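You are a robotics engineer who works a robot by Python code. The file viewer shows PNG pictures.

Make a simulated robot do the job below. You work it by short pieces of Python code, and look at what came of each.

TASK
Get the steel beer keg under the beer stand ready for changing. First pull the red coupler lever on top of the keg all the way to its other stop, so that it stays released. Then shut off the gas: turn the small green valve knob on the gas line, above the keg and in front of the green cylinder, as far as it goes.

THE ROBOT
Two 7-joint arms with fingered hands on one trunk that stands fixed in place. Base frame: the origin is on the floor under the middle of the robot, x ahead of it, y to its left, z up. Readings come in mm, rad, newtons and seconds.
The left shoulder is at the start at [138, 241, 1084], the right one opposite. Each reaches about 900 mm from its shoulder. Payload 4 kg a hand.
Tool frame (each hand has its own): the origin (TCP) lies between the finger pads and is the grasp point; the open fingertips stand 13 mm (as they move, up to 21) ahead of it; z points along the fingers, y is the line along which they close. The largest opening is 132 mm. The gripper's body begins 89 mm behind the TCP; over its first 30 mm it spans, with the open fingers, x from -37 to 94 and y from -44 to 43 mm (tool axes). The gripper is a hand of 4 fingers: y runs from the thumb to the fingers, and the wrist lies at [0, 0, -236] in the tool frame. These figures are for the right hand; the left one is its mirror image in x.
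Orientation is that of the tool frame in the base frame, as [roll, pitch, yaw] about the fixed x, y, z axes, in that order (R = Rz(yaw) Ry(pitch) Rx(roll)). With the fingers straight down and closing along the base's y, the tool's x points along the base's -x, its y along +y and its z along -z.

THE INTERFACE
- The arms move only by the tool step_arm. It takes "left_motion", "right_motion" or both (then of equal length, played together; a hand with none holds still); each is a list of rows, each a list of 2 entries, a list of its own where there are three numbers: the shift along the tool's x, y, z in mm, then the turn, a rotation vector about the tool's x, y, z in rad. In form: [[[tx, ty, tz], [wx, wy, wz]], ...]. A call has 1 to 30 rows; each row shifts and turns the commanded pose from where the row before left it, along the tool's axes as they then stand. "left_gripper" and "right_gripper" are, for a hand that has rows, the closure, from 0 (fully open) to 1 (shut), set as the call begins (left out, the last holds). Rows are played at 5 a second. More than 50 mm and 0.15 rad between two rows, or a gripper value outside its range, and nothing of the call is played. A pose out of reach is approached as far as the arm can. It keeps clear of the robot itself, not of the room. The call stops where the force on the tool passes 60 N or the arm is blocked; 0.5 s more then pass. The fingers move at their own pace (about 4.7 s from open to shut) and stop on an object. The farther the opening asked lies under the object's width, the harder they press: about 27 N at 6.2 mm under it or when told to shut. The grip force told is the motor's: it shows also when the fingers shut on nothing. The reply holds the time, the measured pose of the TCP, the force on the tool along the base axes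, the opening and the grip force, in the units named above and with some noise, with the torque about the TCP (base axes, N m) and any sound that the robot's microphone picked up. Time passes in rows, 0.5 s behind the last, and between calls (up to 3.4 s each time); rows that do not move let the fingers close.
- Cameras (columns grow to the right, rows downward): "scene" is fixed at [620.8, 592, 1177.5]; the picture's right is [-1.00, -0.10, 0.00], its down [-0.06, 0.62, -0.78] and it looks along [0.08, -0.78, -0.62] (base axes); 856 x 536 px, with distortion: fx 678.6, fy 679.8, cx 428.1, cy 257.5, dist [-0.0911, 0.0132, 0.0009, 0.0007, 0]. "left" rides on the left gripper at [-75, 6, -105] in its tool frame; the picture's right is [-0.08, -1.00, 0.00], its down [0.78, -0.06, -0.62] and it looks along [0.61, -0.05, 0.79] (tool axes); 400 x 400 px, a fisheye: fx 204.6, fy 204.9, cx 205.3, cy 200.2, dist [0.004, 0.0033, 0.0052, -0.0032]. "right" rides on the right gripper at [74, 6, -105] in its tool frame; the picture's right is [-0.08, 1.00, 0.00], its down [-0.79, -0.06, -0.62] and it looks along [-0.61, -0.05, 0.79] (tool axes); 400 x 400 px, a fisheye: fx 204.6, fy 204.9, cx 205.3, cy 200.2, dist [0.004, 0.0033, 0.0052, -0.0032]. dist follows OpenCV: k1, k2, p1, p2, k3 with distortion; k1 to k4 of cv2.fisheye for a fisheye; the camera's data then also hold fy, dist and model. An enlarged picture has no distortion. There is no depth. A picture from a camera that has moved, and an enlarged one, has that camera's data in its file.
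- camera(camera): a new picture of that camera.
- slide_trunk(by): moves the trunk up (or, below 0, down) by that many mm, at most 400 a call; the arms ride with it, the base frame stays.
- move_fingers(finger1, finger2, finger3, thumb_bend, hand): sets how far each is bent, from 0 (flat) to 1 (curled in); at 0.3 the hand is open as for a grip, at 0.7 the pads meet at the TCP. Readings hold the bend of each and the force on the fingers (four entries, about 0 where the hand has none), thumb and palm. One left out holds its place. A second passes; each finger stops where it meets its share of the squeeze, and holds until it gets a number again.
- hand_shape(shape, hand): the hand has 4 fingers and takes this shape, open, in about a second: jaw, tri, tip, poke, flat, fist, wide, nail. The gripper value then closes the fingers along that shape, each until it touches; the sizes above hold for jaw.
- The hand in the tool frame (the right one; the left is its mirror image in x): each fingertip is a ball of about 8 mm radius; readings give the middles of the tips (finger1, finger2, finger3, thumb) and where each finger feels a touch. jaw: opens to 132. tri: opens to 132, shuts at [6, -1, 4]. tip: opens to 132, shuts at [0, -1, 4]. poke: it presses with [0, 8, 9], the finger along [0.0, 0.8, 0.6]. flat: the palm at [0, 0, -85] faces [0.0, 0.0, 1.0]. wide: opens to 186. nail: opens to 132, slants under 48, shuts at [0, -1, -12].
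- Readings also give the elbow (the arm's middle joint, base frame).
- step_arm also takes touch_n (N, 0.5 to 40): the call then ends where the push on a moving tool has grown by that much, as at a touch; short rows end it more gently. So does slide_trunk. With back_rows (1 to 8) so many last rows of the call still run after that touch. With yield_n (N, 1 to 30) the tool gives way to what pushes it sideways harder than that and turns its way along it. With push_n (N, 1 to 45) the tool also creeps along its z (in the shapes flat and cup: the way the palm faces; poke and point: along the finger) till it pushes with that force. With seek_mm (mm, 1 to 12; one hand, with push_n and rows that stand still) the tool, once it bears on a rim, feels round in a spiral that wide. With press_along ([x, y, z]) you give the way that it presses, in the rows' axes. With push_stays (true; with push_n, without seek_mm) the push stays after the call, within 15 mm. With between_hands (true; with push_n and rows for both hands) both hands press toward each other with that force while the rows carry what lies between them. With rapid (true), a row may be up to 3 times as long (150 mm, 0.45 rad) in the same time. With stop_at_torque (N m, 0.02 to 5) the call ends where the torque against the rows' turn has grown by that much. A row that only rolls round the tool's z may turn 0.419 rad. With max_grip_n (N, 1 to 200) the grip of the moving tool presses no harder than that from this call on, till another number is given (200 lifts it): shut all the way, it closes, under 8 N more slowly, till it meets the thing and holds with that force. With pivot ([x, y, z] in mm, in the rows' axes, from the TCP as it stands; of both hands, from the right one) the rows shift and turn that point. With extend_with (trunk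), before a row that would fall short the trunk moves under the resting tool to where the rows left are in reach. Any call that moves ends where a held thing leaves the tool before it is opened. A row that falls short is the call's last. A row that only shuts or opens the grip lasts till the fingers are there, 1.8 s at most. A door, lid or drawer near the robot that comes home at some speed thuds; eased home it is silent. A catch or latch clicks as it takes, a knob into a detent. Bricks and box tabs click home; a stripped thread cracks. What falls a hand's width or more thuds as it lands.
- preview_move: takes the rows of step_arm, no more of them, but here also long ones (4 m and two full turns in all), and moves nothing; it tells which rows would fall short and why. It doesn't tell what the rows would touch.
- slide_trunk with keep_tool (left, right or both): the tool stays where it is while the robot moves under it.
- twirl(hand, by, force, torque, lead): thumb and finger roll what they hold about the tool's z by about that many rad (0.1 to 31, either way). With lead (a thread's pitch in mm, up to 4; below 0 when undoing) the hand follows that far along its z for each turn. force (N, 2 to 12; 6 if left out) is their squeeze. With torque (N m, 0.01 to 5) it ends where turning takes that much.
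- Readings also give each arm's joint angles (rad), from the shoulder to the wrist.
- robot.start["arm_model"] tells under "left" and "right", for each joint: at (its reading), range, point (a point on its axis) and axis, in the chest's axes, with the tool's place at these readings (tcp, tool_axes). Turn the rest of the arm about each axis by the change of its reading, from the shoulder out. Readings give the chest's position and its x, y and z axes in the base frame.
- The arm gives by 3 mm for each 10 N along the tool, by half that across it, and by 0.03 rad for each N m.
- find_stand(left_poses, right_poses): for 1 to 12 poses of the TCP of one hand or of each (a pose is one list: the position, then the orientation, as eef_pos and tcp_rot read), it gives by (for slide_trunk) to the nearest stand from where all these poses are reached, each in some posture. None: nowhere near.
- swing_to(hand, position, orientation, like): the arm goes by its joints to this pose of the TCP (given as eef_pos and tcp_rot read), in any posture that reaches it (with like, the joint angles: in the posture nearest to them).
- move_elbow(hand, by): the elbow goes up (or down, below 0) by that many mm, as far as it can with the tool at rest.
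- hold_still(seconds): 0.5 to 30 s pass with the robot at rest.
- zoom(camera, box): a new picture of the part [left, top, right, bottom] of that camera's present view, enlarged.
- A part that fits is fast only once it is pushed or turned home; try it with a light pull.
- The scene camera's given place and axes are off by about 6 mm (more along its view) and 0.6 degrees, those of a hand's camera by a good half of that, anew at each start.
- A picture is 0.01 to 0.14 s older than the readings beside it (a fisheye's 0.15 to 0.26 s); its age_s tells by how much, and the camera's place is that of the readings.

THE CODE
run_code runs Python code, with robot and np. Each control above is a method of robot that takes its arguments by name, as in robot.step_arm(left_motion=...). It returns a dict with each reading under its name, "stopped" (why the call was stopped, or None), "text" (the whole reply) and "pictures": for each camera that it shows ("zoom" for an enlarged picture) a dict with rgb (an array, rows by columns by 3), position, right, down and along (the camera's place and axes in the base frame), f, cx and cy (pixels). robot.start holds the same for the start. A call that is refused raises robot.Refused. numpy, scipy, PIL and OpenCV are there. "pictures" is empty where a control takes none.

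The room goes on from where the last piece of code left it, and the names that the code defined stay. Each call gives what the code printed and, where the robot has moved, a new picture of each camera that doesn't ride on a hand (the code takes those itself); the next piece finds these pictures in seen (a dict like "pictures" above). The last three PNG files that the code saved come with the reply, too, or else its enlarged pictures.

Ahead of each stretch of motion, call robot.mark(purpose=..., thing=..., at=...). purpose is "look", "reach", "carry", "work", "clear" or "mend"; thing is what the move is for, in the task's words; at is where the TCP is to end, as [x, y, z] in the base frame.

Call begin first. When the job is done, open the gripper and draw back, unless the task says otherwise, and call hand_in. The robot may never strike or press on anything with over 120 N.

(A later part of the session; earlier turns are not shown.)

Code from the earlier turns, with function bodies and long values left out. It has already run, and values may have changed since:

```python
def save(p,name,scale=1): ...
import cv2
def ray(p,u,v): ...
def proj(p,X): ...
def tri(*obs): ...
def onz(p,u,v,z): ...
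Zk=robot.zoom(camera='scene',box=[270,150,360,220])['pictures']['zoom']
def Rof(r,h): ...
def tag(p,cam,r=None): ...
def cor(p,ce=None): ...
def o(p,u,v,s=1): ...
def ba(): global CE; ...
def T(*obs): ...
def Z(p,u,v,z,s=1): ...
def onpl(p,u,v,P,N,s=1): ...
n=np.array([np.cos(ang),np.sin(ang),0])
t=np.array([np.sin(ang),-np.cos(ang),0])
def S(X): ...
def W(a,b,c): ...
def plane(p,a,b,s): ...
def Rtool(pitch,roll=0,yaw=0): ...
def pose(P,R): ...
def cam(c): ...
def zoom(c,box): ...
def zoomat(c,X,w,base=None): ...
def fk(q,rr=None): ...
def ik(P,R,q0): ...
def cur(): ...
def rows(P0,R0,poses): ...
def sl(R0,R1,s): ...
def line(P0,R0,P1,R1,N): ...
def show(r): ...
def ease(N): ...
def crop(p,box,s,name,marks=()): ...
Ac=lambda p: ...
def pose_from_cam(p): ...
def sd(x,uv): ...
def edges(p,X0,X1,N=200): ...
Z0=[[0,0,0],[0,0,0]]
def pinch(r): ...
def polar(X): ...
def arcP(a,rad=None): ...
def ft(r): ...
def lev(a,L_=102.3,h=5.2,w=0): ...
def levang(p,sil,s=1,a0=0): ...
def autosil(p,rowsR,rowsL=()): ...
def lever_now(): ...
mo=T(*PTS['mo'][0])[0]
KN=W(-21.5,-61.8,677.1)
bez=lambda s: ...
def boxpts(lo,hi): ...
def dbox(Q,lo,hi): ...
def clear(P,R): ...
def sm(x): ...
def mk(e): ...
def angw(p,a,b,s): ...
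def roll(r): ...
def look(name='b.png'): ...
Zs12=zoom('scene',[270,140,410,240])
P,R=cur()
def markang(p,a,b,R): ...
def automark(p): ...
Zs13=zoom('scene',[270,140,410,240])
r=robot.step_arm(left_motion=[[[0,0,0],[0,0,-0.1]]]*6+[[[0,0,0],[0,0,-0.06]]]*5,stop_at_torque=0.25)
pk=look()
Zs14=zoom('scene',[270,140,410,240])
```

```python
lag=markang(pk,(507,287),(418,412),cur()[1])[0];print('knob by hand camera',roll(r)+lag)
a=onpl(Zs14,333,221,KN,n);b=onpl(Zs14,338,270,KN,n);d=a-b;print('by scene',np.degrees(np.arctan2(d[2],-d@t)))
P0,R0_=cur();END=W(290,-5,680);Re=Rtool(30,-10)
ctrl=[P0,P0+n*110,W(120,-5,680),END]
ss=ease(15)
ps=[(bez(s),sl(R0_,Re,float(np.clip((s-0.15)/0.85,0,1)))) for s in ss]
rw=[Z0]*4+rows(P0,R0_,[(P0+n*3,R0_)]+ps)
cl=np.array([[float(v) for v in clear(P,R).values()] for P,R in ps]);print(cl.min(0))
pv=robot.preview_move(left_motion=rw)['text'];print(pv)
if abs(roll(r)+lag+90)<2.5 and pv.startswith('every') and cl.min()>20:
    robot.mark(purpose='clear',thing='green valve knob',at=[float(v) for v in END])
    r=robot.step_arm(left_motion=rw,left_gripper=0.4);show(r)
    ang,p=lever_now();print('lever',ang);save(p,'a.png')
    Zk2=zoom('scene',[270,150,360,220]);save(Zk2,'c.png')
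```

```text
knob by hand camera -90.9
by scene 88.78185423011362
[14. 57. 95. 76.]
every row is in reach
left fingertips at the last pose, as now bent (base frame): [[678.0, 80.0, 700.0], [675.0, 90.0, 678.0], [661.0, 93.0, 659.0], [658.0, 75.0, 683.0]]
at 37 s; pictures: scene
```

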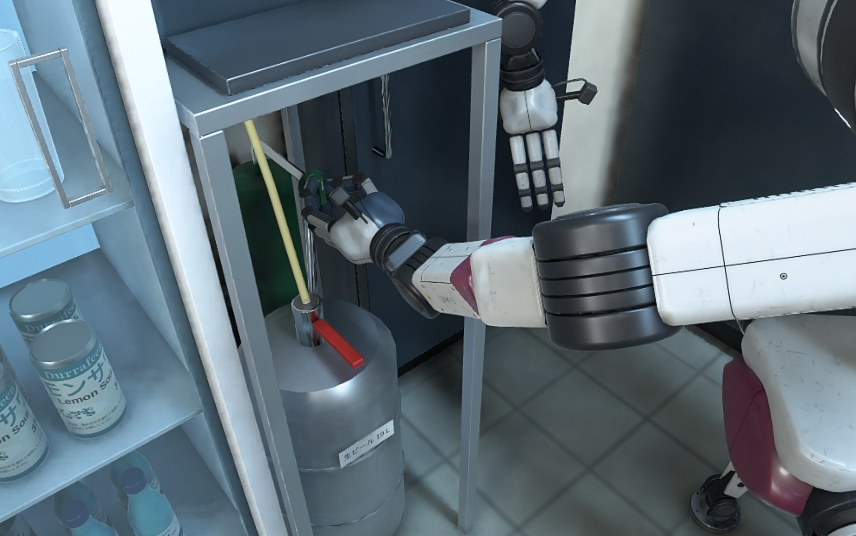

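```python
ctrl=[P0,P0+n*60,W(60,0,680),END]
ps=[(bez(s),sl(R0_,Re,float(np.clip((s-0.15)/0.85,0,1)))) for s in ss]
rw=[Z0]*4+rows(P0,R0_,[(P0+n*2,R0_)]+ps)
cl=np.array([[float(v) for v in clear(P,R).values()] for P,R in [(P0,R0_)]+ps]);print(cl[:,0],cl.min(0));print(np.array([S(P) for P,R in ps[:5]]),max(np.linalg.norm(x[0]) for x in rw))
pv=robot.preview_move(left_motion=rw)['text'];print(pv)
if pv.startswith('every') and cl.min()>=min(cl[0].min()-3,14):
    robot.mark(purpose='clear',thing='green valve knob',at=[float(v) for v in END])
    r=robot.step_arm(left_motion=rw,left_gripper=0.0);show(r)
    ang,p=lever_now();print('lever',ang);save(p,'a.png')
    Zk2=zoom('scene',[270,150,360,220]);save(Zk2,'c.png')
```

```text
[15. 18. 17. 17. 22. 30. 38. 46. 31. 31. 37. 42. 46. 59. 70. 82.] [15. 55. 95. 76.]
[[-17.5 -64.1 677. ]
 [ -9.3 -63.  677.1]
 [  0.6 -60.8 677.2]
 [ 12.  -56.9 677.3]
 [ 25.2 -51.4 677.6]] 34.467324107792
every row is in reach
left fingertips at the last pose, as now bent (base frame): [[677.0, 80.0, 700.0], [674.0, 90.0, 677.0], [661.0, 92.0, 658.0], [658.0, 75.0, 683.0]]
stop None | S [291.6  -4.4 682.4] F(n,t,z) [-0.7  0.7 -0.6] M [ 0.    0.   -0.01] gap 131.8 grip 0.1 [0.0, 0.0, 0.0, 0.0, 0.0, 0.1]
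  tips [[282.3, 72.7, 687.9], [293.5, 68.2, 667.8], [304.4, 64.8, 648.4], [281.5, -77.9, 692.5]] elbow [ 646.7  111.  1056.1] [2.606, 0.585, 0.454, 2.185, -0.595, 0.686, 1.002]
  >> left joints allow a turn about the tool's z of: [2.618, -4.189]
lever 0.82
at 43 s; pictures: scene, a.png, c.png
```

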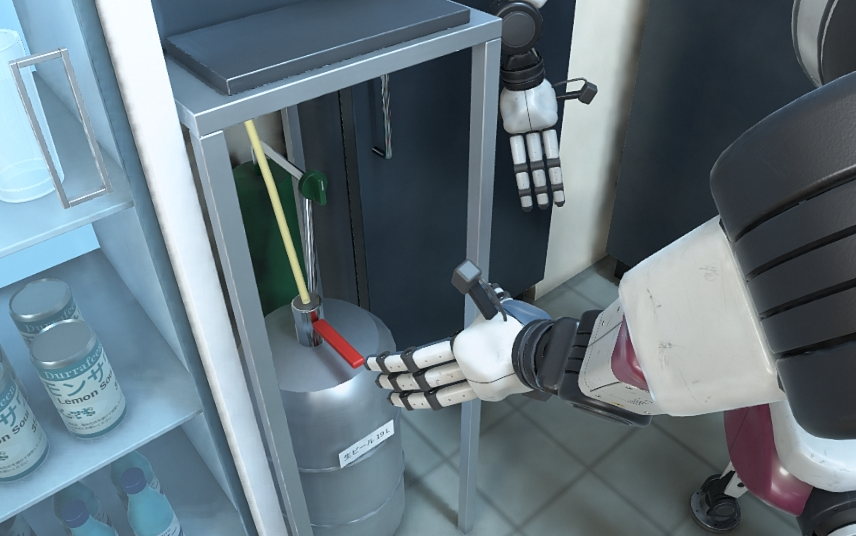

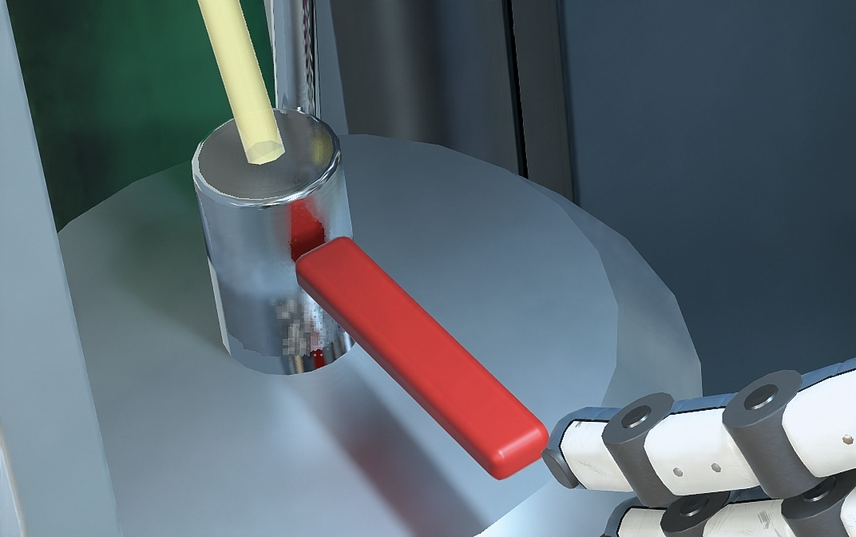

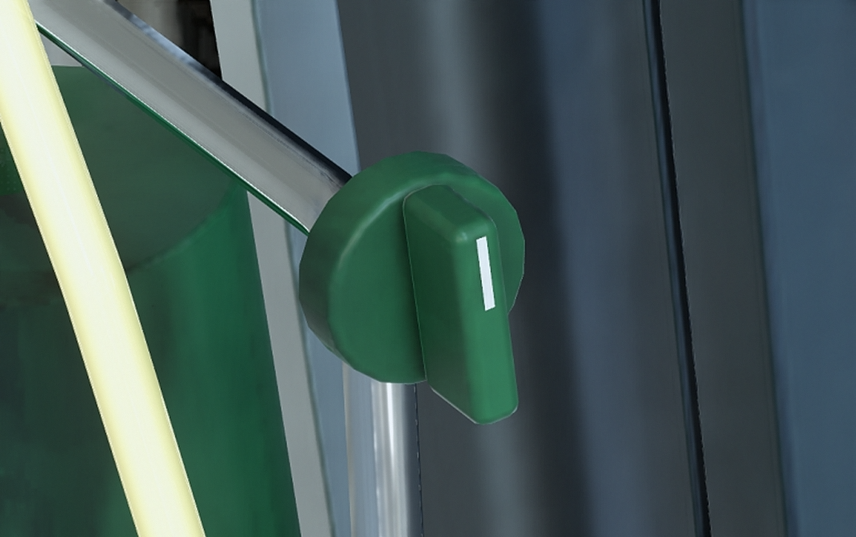

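```python
def ma(p,a,b): d=onpl(p,*a,KN,n)-onpl(p,*b,KN,n);return np.degrees(np.arctan2(d[2],-d@t))
print(ma(Zk,(581,292),(513,320)),ma(Zk2,(481.5,238),(490,309)))
```

```text
0.017904287931203855 89.75803597117995
at 43 s; pictures: none, as the robot has not moved
```

Request:
hand_in()

```text
Handed in.
```

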